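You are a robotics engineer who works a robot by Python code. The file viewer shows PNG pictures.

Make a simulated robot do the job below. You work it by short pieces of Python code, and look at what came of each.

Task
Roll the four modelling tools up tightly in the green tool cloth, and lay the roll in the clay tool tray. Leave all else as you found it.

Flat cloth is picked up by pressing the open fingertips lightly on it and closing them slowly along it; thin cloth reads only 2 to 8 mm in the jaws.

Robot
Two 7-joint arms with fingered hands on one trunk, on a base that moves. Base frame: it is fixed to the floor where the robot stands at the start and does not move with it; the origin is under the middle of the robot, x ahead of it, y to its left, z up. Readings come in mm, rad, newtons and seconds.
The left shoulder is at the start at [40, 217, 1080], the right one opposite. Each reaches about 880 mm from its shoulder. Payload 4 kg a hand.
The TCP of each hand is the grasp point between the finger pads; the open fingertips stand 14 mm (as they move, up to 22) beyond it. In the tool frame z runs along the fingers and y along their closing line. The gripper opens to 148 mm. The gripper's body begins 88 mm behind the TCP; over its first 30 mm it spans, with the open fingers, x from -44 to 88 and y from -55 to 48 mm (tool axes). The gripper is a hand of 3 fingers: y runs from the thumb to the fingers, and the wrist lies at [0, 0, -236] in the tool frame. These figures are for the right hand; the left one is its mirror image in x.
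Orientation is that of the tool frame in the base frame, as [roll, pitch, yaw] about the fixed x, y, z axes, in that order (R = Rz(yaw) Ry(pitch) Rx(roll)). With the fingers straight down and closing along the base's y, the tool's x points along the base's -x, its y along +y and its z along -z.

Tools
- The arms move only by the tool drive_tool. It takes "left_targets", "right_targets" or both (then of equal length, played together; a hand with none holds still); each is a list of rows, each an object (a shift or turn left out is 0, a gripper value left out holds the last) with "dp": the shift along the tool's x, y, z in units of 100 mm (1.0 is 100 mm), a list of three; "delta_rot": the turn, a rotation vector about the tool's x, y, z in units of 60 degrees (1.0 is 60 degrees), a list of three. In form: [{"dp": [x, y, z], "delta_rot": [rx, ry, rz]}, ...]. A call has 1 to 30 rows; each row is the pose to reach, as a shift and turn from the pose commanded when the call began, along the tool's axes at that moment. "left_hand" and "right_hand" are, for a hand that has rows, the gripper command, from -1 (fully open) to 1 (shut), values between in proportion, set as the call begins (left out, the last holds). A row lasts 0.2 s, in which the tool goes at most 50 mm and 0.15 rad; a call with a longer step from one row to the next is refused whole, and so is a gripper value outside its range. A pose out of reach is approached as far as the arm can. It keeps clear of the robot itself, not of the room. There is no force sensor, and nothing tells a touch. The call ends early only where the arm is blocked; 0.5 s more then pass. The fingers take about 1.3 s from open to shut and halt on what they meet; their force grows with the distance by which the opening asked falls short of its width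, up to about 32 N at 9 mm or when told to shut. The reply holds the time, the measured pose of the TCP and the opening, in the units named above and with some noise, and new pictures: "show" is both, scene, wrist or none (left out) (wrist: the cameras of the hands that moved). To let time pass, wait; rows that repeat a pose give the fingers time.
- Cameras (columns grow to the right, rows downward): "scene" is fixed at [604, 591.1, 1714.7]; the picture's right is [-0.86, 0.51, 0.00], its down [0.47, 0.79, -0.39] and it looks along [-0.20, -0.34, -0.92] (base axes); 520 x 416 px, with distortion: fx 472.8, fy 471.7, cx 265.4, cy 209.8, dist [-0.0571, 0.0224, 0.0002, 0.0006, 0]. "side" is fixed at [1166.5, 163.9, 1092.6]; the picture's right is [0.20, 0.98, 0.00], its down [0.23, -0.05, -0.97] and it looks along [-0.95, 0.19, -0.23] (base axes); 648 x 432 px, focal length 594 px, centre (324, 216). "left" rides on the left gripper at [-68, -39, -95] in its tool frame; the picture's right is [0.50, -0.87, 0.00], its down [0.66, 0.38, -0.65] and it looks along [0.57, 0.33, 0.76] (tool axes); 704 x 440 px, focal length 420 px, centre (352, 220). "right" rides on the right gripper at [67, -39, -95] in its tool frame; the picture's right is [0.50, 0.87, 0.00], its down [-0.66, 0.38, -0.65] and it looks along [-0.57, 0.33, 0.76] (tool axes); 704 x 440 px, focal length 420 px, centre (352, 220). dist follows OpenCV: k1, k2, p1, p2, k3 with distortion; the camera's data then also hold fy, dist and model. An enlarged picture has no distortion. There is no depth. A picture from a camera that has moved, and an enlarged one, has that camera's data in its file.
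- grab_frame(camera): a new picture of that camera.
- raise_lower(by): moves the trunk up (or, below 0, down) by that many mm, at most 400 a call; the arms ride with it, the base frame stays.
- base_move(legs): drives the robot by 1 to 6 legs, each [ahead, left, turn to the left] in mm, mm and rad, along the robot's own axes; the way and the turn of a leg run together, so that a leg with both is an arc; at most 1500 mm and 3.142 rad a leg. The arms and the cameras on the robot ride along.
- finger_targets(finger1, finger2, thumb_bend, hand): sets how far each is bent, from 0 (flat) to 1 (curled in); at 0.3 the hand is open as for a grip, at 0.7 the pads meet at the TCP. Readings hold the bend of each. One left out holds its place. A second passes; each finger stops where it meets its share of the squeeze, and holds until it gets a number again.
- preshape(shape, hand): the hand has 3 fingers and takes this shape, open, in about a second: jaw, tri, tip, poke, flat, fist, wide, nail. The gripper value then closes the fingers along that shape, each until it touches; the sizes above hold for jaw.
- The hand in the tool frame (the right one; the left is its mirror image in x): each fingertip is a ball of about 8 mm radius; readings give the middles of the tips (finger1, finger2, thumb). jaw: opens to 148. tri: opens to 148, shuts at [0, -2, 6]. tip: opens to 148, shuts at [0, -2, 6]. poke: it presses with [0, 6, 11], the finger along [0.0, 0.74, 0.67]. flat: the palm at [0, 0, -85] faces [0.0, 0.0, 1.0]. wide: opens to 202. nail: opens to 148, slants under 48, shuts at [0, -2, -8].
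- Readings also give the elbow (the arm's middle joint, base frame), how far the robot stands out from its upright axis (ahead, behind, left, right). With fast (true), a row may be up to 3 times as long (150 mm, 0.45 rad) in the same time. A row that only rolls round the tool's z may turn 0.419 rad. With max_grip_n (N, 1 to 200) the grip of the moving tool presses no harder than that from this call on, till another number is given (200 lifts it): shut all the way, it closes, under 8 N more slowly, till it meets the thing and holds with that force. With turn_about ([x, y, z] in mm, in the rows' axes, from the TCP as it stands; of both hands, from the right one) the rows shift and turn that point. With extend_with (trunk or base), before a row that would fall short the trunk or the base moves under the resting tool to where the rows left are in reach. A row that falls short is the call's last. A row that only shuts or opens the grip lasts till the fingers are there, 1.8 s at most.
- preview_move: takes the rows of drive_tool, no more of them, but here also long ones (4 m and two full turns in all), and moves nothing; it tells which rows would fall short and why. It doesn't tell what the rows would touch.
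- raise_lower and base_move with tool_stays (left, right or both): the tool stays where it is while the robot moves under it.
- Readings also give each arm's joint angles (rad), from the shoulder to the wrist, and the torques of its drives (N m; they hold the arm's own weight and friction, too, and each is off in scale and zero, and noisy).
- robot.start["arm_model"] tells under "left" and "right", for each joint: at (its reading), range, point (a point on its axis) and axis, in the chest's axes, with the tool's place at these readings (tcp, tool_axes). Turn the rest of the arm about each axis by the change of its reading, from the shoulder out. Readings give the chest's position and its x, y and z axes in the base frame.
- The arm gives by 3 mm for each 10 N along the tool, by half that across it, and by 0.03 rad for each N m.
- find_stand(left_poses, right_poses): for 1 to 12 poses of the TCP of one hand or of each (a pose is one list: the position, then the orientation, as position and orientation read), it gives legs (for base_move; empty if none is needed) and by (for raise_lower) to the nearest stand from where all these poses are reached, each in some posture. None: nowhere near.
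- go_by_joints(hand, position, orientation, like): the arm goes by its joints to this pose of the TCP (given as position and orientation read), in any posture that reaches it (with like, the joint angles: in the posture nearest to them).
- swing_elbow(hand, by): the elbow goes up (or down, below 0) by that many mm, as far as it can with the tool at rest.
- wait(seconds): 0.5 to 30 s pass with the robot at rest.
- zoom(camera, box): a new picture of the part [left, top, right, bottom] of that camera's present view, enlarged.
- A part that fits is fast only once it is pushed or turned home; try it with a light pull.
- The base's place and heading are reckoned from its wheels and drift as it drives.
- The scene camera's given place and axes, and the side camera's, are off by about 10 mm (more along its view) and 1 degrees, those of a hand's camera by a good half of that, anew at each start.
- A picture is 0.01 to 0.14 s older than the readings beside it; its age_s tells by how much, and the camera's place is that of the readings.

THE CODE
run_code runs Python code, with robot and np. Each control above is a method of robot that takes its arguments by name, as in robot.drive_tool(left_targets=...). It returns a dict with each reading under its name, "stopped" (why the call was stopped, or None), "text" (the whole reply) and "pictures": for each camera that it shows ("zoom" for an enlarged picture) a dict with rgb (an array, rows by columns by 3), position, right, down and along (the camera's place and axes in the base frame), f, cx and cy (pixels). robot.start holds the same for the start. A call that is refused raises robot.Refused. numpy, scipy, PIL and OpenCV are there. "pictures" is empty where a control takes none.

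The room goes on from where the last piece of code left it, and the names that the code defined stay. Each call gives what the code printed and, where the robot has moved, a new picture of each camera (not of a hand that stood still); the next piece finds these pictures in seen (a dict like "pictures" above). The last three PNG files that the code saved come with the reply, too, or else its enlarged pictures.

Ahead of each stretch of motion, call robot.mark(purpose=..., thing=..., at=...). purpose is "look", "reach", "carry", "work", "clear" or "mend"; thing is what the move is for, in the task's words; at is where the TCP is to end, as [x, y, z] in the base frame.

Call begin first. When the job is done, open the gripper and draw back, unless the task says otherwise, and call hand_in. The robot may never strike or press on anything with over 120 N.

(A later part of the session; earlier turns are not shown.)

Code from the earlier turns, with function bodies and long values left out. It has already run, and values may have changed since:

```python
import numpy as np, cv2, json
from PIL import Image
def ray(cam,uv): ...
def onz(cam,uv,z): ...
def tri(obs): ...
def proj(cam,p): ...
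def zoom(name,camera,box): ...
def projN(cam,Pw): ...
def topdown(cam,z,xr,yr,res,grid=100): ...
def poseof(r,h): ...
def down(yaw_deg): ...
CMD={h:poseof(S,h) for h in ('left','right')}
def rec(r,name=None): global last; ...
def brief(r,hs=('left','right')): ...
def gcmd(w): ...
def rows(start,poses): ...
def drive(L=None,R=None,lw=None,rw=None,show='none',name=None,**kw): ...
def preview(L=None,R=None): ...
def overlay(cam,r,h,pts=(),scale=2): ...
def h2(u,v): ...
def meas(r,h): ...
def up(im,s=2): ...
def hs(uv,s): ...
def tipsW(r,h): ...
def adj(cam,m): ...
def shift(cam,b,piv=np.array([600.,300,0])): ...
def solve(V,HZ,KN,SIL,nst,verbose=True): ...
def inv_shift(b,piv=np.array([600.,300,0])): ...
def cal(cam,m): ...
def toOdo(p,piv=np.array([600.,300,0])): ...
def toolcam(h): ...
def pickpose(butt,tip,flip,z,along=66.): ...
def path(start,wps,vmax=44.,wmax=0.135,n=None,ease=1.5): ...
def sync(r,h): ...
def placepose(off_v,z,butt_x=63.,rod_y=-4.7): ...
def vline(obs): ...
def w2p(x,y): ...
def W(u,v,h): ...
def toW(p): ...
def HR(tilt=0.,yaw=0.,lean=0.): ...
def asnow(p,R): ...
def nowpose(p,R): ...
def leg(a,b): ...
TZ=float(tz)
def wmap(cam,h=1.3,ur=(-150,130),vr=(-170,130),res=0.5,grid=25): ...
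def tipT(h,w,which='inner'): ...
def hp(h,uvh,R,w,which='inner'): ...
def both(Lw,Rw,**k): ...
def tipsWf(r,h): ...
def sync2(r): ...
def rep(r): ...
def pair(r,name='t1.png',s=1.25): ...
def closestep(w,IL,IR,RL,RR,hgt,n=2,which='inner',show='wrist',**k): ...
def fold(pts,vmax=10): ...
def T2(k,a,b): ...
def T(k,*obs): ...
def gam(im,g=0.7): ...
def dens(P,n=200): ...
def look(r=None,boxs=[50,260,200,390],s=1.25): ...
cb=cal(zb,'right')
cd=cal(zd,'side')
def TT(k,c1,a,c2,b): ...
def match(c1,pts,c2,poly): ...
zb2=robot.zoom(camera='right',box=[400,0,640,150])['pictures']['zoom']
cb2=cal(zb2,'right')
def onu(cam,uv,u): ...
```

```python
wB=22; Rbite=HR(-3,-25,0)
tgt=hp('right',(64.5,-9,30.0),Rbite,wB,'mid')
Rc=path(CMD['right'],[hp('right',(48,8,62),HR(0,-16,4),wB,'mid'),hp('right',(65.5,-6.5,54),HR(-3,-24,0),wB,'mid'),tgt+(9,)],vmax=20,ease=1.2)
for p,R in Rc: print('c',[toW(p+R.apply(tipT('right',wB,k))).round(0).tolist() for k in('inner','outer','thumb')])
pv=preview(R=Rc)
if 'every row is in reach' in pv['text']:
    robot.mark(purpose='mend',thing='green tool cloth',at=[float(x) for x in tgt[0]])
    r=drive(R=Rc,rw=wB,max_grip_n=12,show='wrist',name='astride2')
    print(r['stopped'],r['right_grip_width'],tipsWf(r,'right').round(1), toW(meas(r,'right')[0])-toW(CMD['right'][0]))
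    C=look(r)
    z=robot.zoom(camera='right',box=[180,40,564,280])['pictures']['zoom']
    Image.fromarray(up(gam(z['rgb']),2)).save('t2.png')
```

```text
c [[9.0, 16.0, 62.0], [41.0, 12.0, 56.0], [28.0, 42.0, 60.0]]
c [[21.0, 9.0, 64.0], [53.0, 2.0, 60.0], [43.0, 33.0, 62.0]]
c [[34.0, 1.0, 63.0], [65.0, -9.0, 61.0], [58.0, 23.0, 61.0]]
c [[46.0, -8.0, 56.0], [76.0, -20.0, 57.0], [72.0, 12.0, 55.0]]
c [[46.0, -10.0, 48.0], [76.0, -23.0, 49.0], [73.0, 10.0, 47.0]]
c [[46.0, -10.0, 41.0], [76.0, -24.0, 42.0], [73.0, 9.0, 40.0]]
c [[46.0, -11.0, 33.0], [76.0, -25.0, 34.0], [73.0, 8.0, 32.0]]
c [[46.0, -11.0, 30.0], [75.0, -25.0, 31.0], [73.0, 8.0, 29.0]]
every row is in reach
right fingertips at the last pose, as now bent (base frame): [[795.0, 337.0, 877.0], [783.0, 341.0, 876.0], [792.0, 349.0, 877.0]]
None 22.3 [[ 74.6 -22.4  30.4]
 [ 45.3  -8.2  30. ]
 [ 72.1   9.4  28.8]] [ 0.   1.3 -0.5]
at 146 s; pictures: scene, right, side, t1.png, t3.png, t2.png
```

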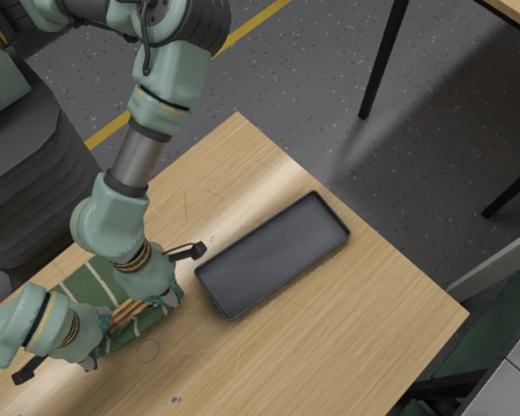

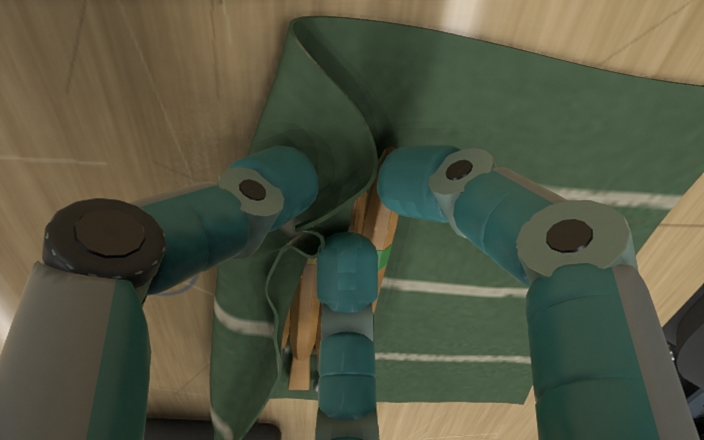

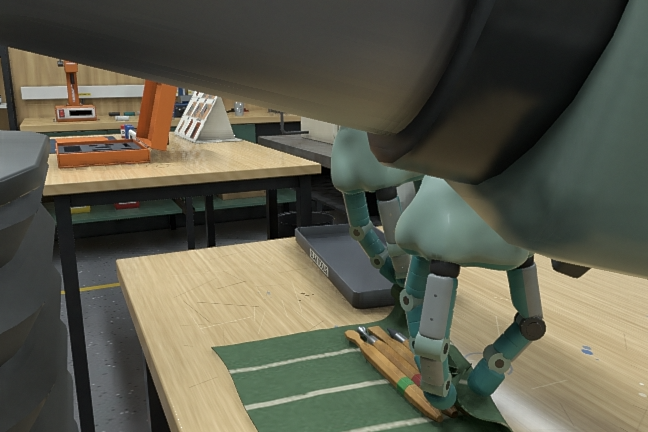

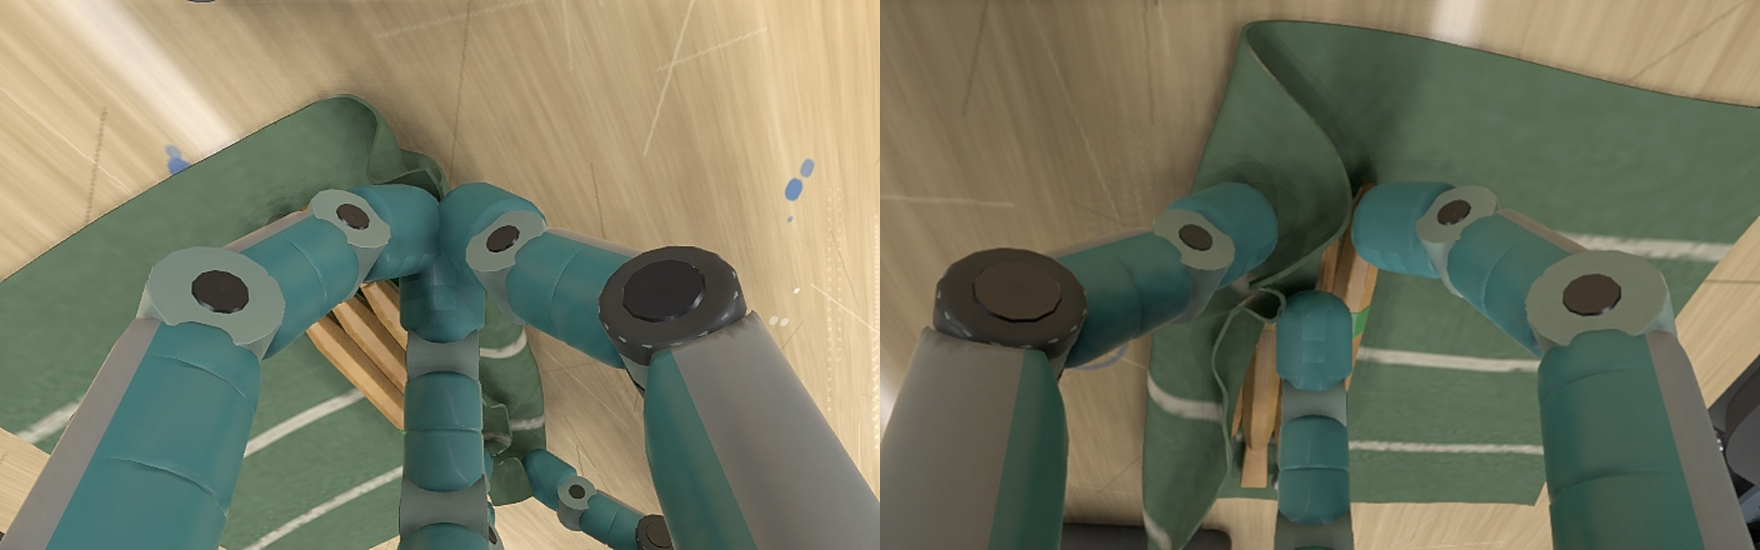

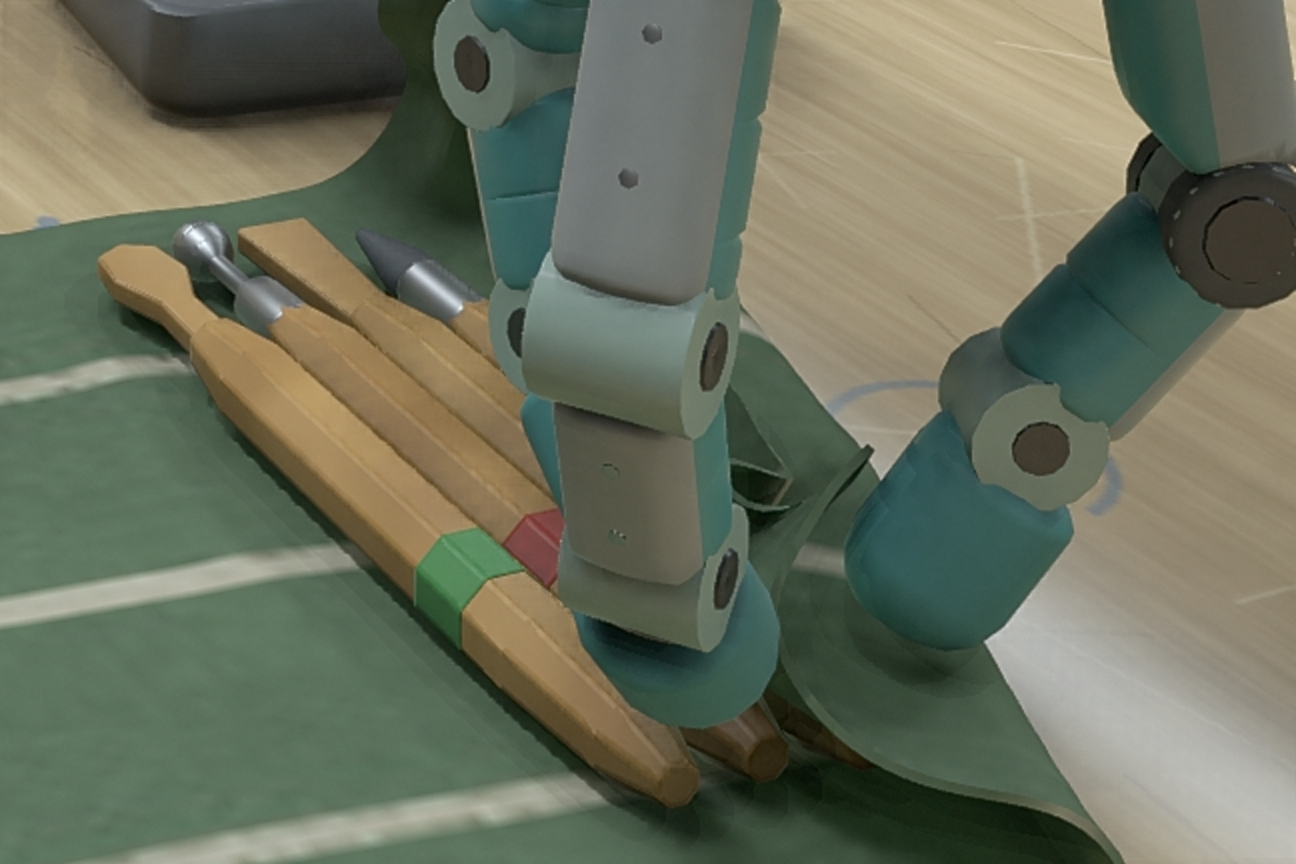

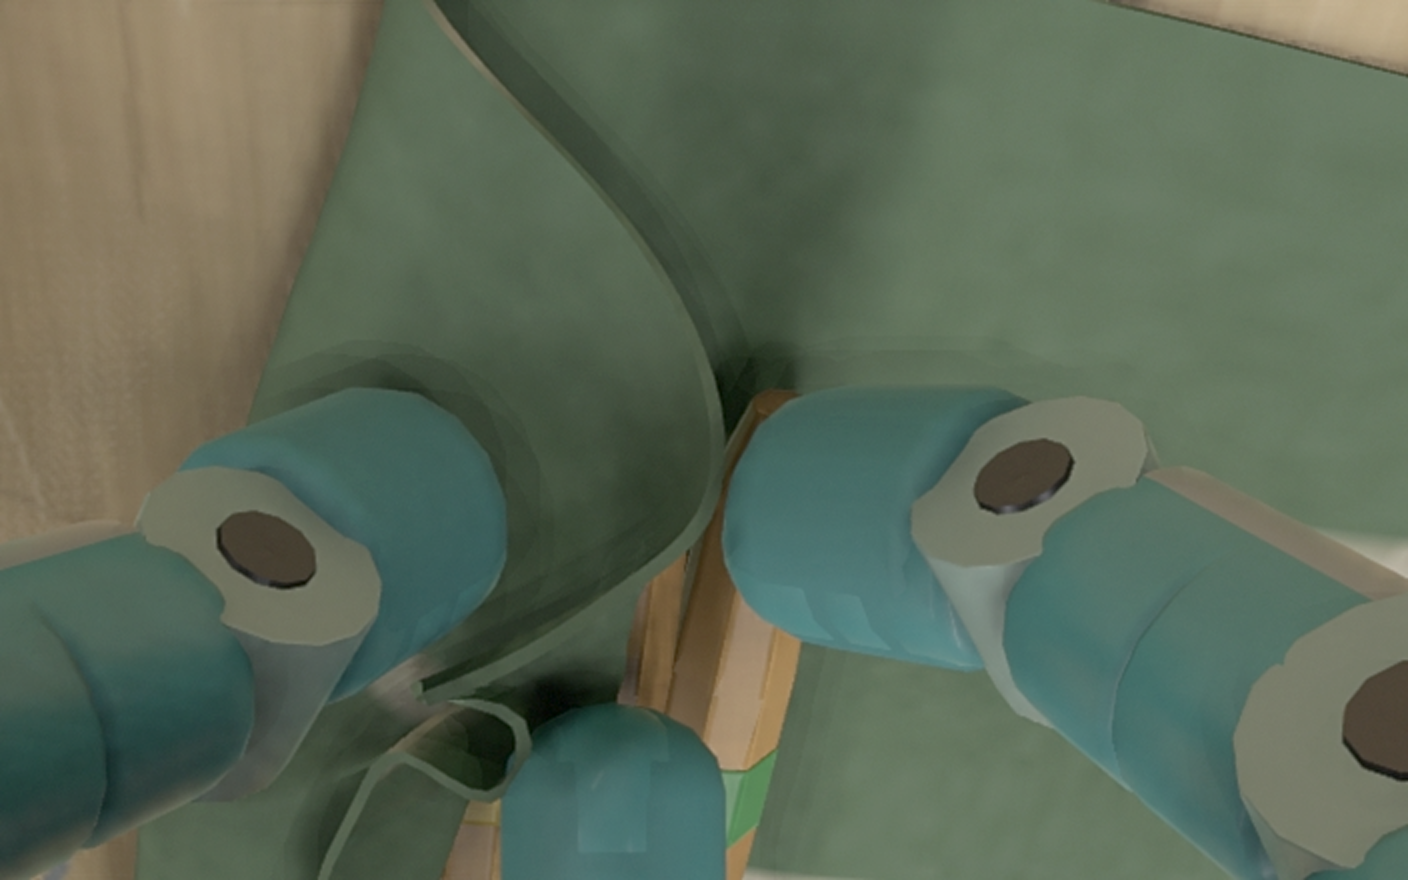

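```python
p0,R0=CMD['right']; p1=p0+np.array([0,0,-1.5])
r=drive(R=[(p0+np.array([0,0,-1.]),R0),(p1,R0),(p1,R0),(p1,R0)],rw=0,max_grip_n=12,show='wrist',name='bite2')
print(r['time_s'],r['stopped'],r['right_grip_width'],r['right_fingertips'],r['right_bend'],tipsWf(r,'right').round(1))
z=robot.zoom(camera='right',box=[200,60,560,285])['pictures']['zoom']
Image.fromarray(up(gam(z['rgb']),2)).save('t1.png')
z=robot.zoom(camera='side',box=[390,330,520,432])['pictures']['zoom']
Image.fromarray(up(gam(z['rgb']),2)).save('t2.png')
```

```text
147.0 None 0.0 [[8.5, 5.2, 9.3], [-8.5, 4.0, 8.5], [-0.3, -8.4, 9.0]] [0.68, 0.68, 0.7] [[ 70.9 -16.   25.9]
 [ 56.   -7.7  26.3]
 [ 68.7   0.   25.3]]
at 147 s; pictures: scene, right, side, t1.png, t2.png
```

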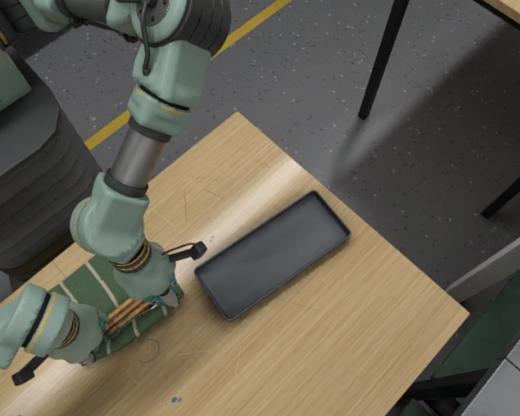

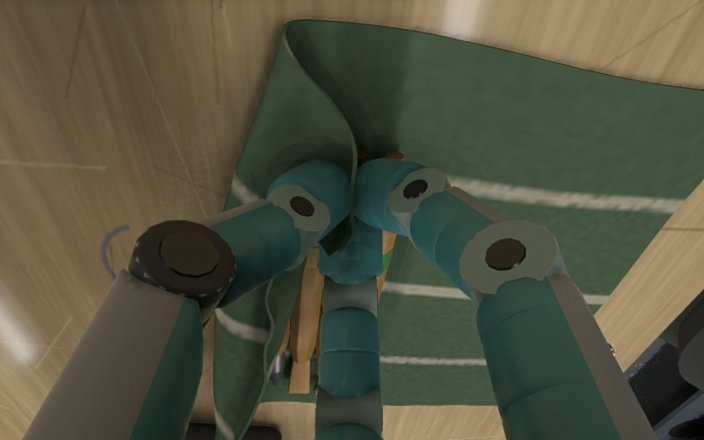

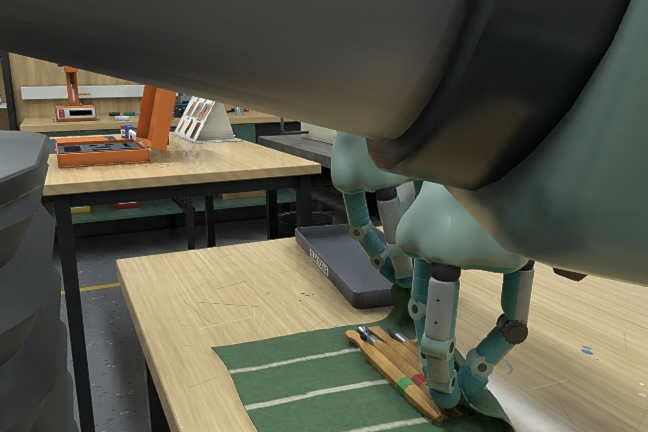

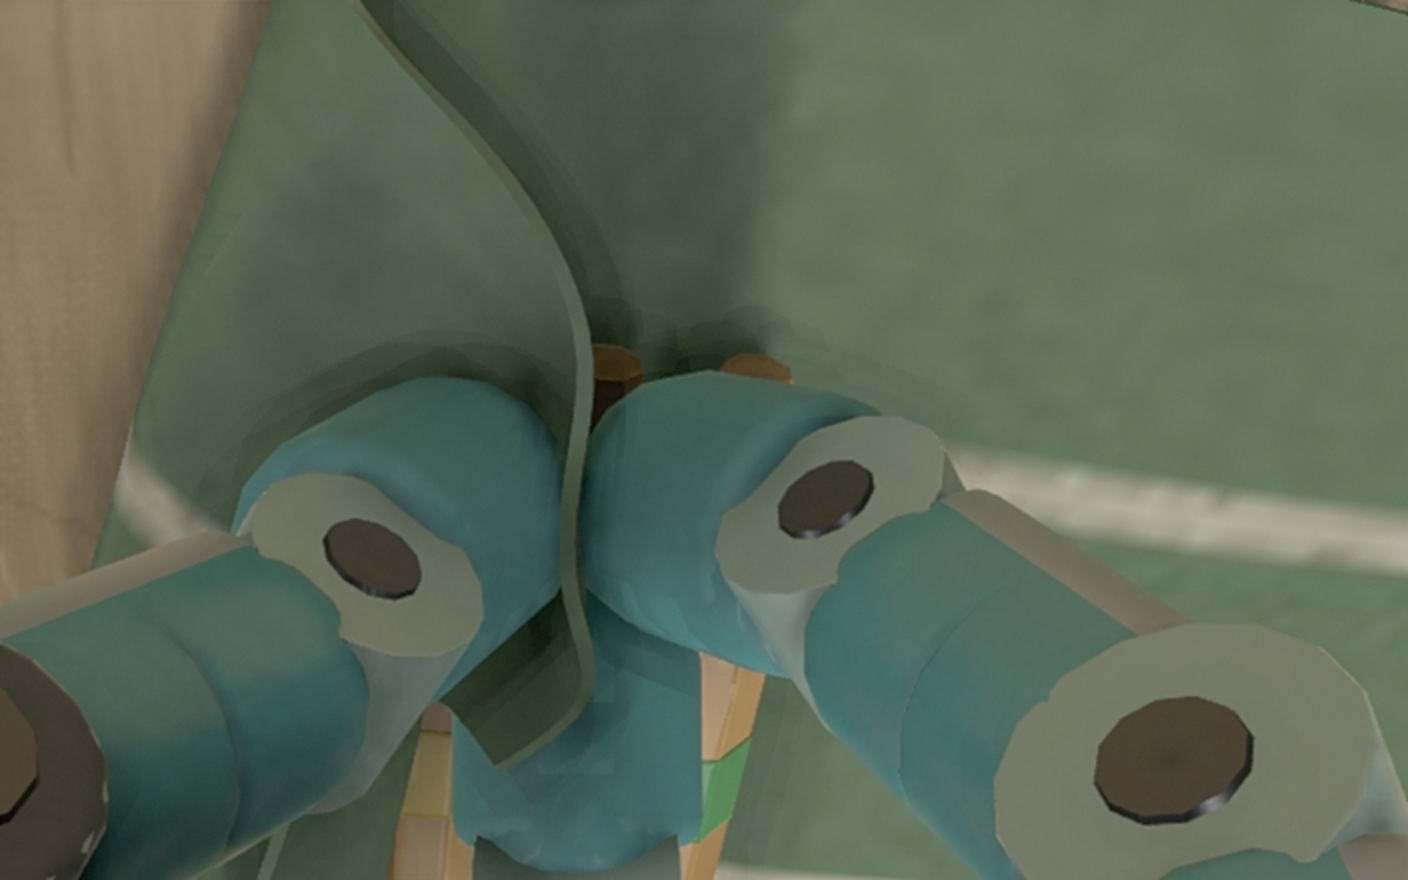

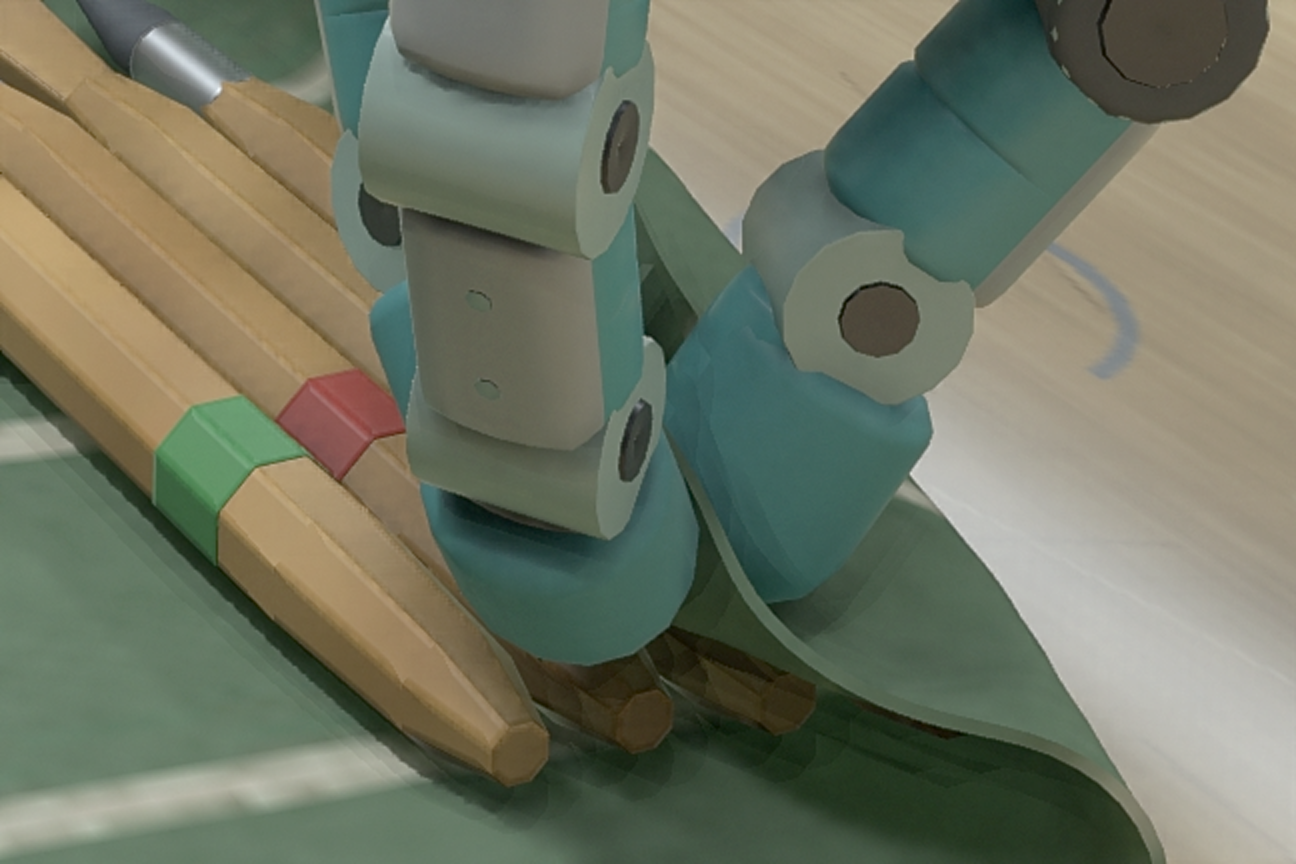

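```python
def bp(h,uvh,R): return W(*uvh)-R.apply([0,0,8.]),R
print(toW(CMD['right'][0]+CMD['right'][1].apply([0,0,8.])), toW(CMD['left'][0]+CMD['left'][1].apply([0,0,8.])))
tgt=bp('right',(94,24,51),HR(6,-4,18))
Rc=path(CMD['right'],[bp('right',(72,0,39),HR(0,-19,5)),tgt],vmax=10,wmax=0.1)
pv=preview(R=Rc); print(len(Rc))
if 'every row is in reach' in pv['text']:
    robot.mark(purpose='mend',thing='green tool cloth',at=[float(x) for x in tgt[0]])
    r=drive(R=Rc,show='wrist',name='liftcorner')
    print(r['stopped'],r['right_grip_width'],r['right_fingertips'],tipsWf(r,'right').round(1), toW(meas(r,'right')[0])-toW(CMD['right'][0]))
    C=look(r,boxs=[50,250,200,390])
```

```text
[64.5 -9.1 26.5] [-78.5  40.2  59.8]
every row is in reach
right fingertips at the last pose, as now bent (base frame): [[819.0, 377.0, 897.0], [806.0, 376.0, 901.0], [812.0, 388.0, 900.0]]
7
None 0.0 [[6.3, 6.3, 6.8], [-7.2, 5.3, 7.7], [0.5, -6.1, 7.6]] [[101.7  18.9  49. ]
 [ 88.7  20.9  52.5]
 [ 97.2  31.7  51. ]] [ 2.   1.7 -0.7]
at 149 s; pictures: scene, right, side, t1.png, t2.png, t3.png
```

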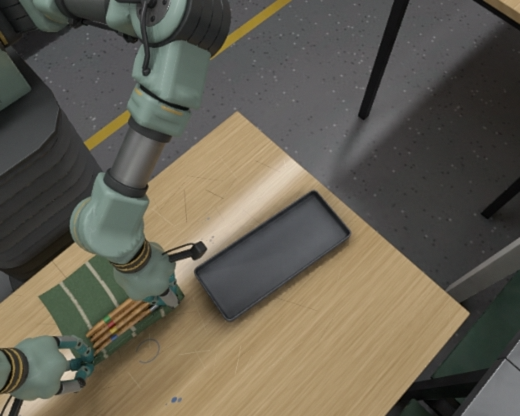

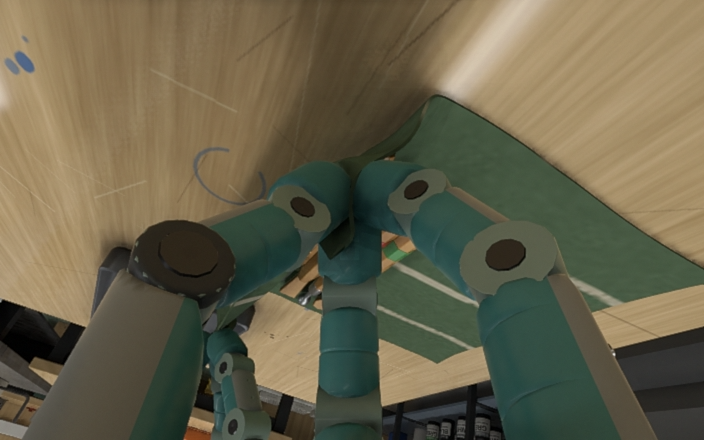

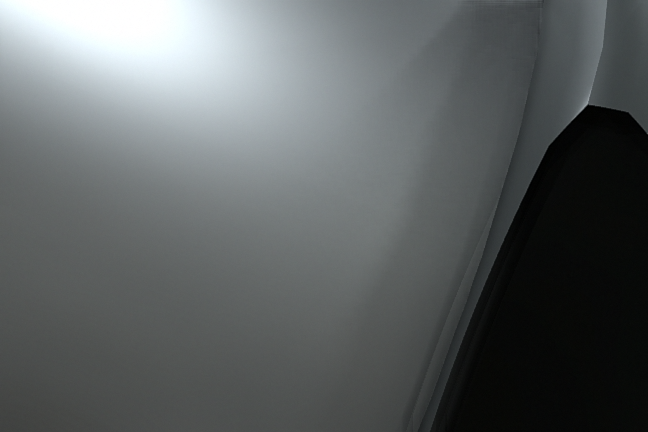

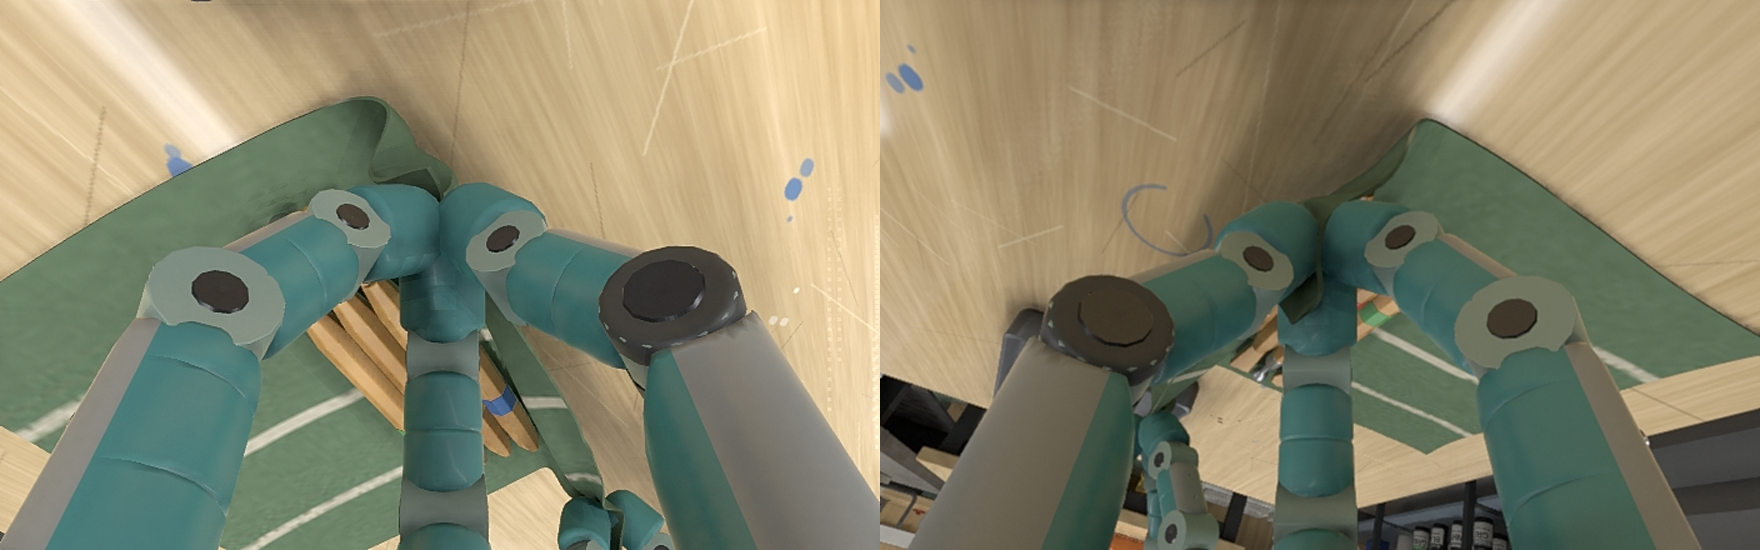

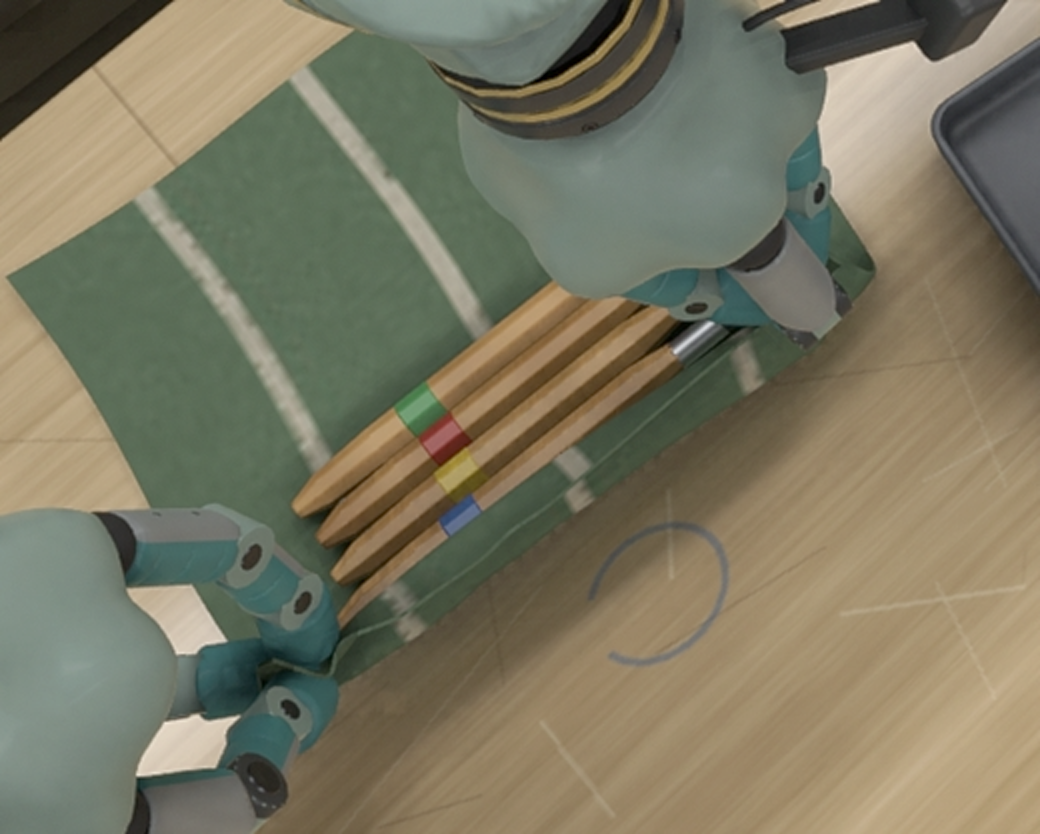

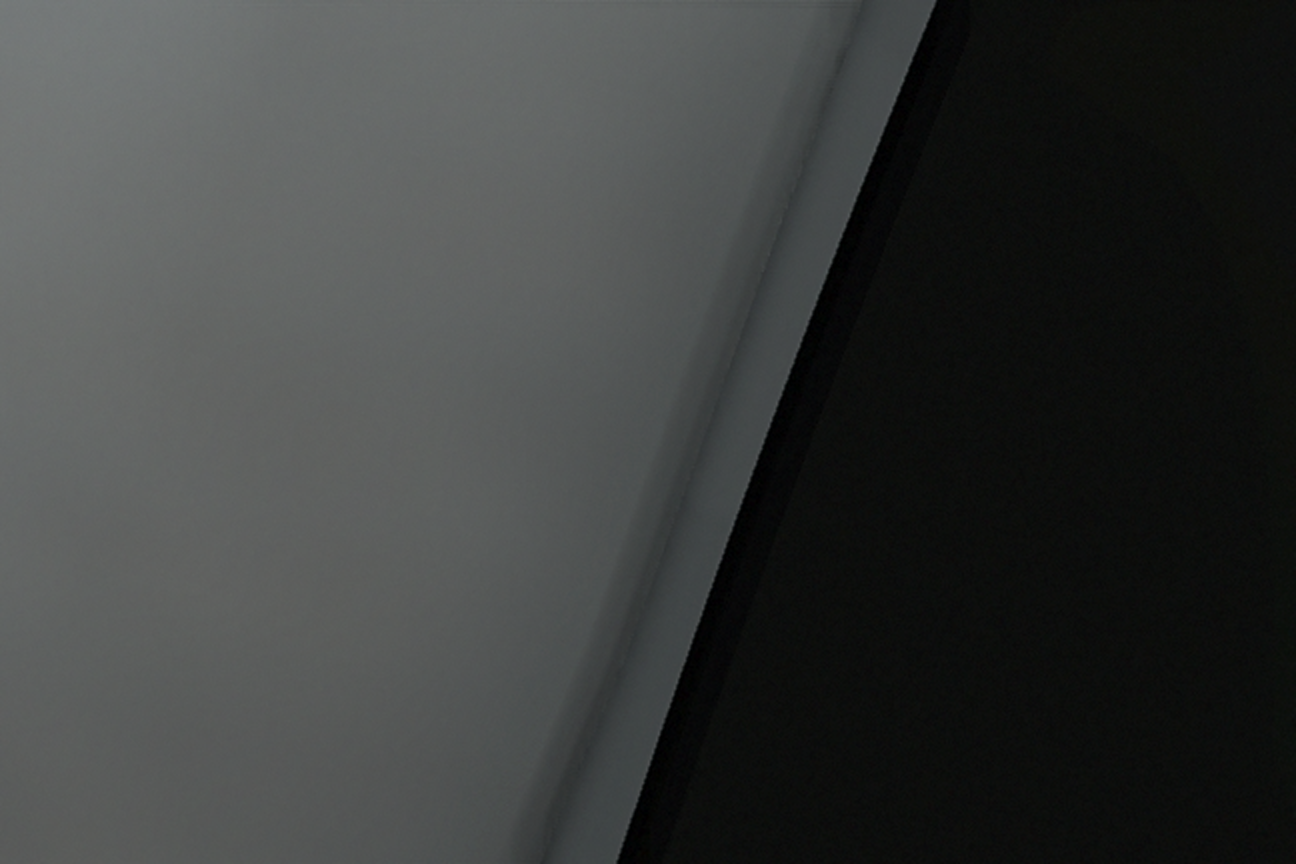

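```python
print(r['right_elbow'] if 'right_elbow' in r else [k for k in r.keys()])
za=robot.zoom(camera='scene',box=[85,280,185,370])['pictures']['zoom']; ca=cal(za,'scene')
zl=robot.zoom(camera='left',box=[330,220,560,420])['pictures']['zoom']; cl=cal(zl,'left')
Image.fromarray(up(gam(za['rgb']),2)).save('t1.png'); Image.fromarray(up(gam(zl['rgb']),2)).save('t2.png')
Image.fromarray(np.hstack([wmap(C['scene'],h=1.3),wmap(C['scene'],h=10)])).save('t3.png')
print(za['rgb'].shape,zl['rgb'].shape)
```

```text
[1139.3, 275.9, 1035.6]
(417, 520, 3) (440, 704, 3)
at 149 s; pictures: t1.png, t2.png, t3.png
```

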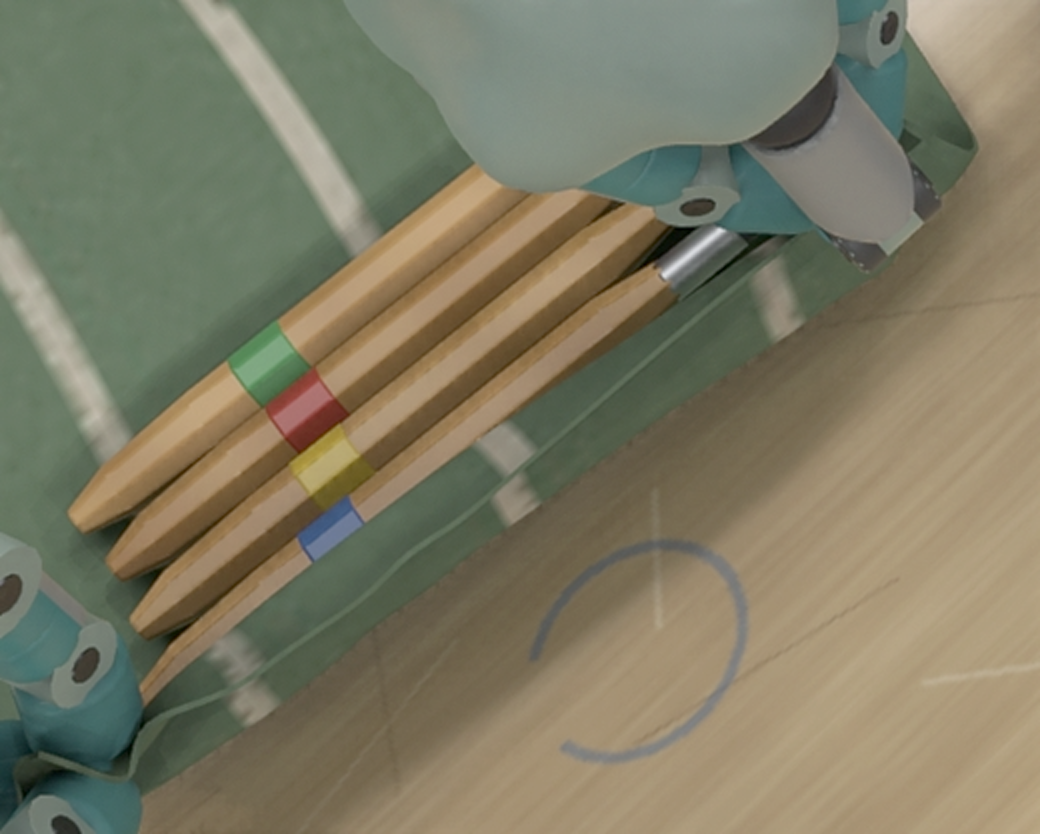

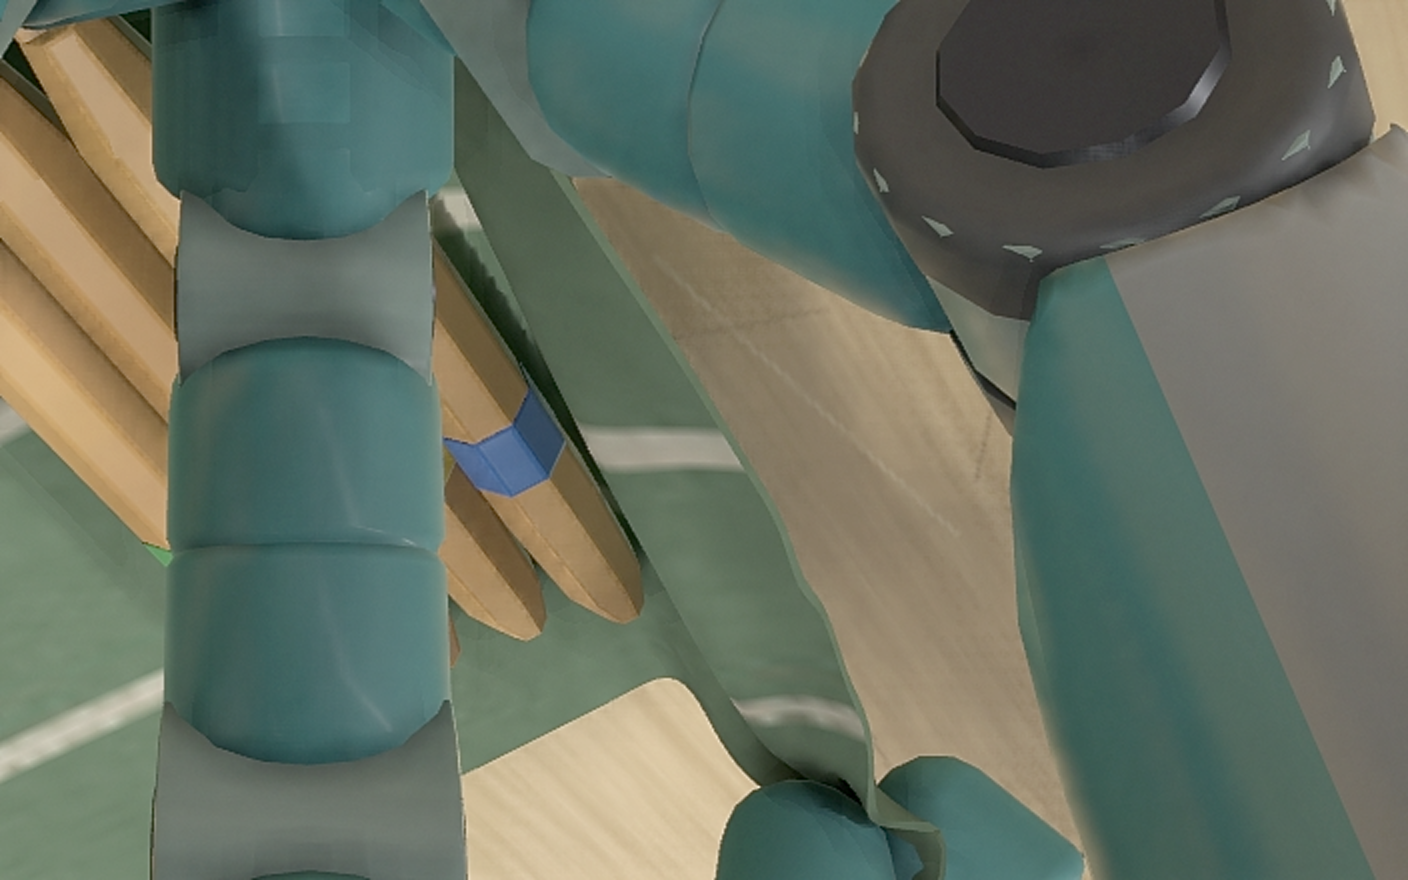

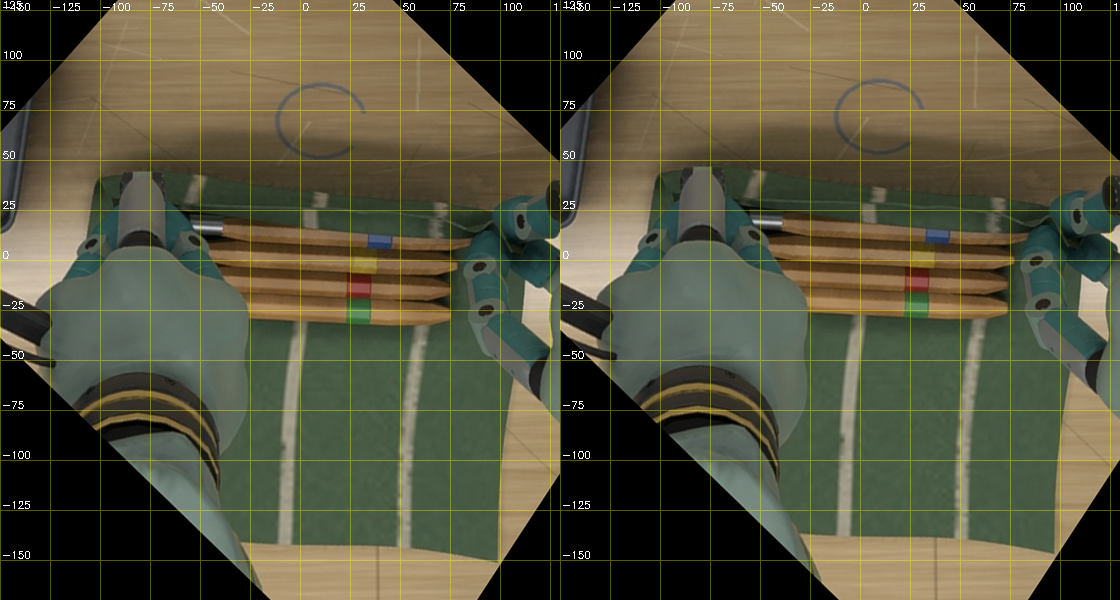

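```python
TT('mid stripe end',ca,(522,468),cl,(735,448)); TT('right stripe end',ca,(252,678),cl,(858,722))
print('edge'); match(cl,[(570,180),(640,290),(700,390),(780,530),(820,610)],ca,[(780,245),(700,320),(620,390),(522,468),(460,520),(400,560),(350,610),(252,678)])
print('left stripe end',[toW(onz(ca,h2(765,268),TZ+h)).round(0).tolist() for h in (50,55,60,65)])
for nm,q in [('green band',(268,365)),('red band',(306,408)),('yellow band',(330,465)),('blue band',(330,528)),('green butt',(78,522)),('red butt',(115,568)),('yel butt',(140,628)),('blue ferrule',(700,255))]:
    print(nm,toW(onz(ca,h2(*q),TZ+(13 if 'band' in nm else 9))).round(1))
print('blue band L',toW(onz(cl,h2(495,470),TZ+14)).round(1),'blue butt',toW(onz(cl,h2(625,610),TZ+9)).round(1),'yel butt',toW(onz(cl,h2(525,628),TZ+9)).round(1))
print('elbow',toW(np.array(r['right_elbow'])))
```

```text
mid stripe end [ 0.6 41.6 53.7] [0.3 0.3]
right stripe end [60.2 35.2 49.4] [0.9 0.9]
edge
(570, 180) 0.0 [-36.8  42.7  50.8] [685. 334.]
(640, 290) 0.01 [-20.2  42.2  50. ] [615. 394.]
(700, 390) 0.01 [-5.4 41.5 50.9] [550. 446.]
(780, 530) 0.02 [19.1 40.  51.2] [440. 533.]
(820, 610) 0.01 [41.1 38.1 47.2] [345. 614.]
left stripe end [[-56.0, 43.0, 50.0], [-56.0, 45.0, 55.0], [-56.0, 46.0, 60.0], [-56.0, 48.0, 65.0]]
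green band [ 27.8 -21.   13. ]
red band [27.5 -9.  13. ]
yellow band [30.8  3.2 13. ]
blue band [38.1 12.9 13. ]
green butt [ 73.3 -23.7   9. ]
red butt [ 73.3 -11.5   9. ]
yel butt [76.5  1.2  9. ]
blue ferrule [-47.1  20.3   9. ]
blue band L [34.4 12.  14. ] blue butt [79.7 11.8  9. ] yel butt [72.  -0.7  9. ]
elbow [ 392.  -147.8  186.4]
at 149 s; pictures: none, as the robot has not moved
```

```python
def bpos(r,h):
    p,R=meas(r,h); return toW(p+R.apply([0,0,8.]))
tl=bp('left',(-78,29,73),HR(14,-3,0)); tr=bp('right',(98.5,17,64),HR(10,-4,12))
mv=both([tl],[tr],vmax=6,wmax=0.05)
pv=preview(**mv); print(len(mv['L']))
if 'every row is in reach' in pv['text']:
    robot.mark(purpose='work',thing='green tool cloth',at=[float(x) for x in tr[0]])
    r=drive(**mv,show='wrist',name='taut')
    print(r['stopped'],bpos(r,'left'),bpos(r,'right'),r['left_fingertips'],r['right_fingertips'])
    C=look(r,boxs=[70,270,200,380])
```

```text
every row is in reach
left fingertips at the last pose, as now bent (base frame): [[638.0, 342.0, 922.0], [649.0, 346.0, 923.0], [642.0, 354.0, 924.0]]
right fingertips at the last pose, as now bent (base frame): [[826.0, 371.0, 910.0], [812.0, 370.0, 913.0], [818.0, 381.0, 913.0]]
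5
None [-76.4  28.3  72.4] [99.  16.3 62.5] [[-5.7, 5.0, 5.5], [5.8, 3.1, 5.7], [0.9, -6.3, 7.3]] [[6.3, 6.3, 6.8], [-7.2, 5.3, 7.7], [0.5, -6.1, 7.6]]
at 151 s; pictures: scene, right, left, side, t1.png, t2.png, t3.png
```

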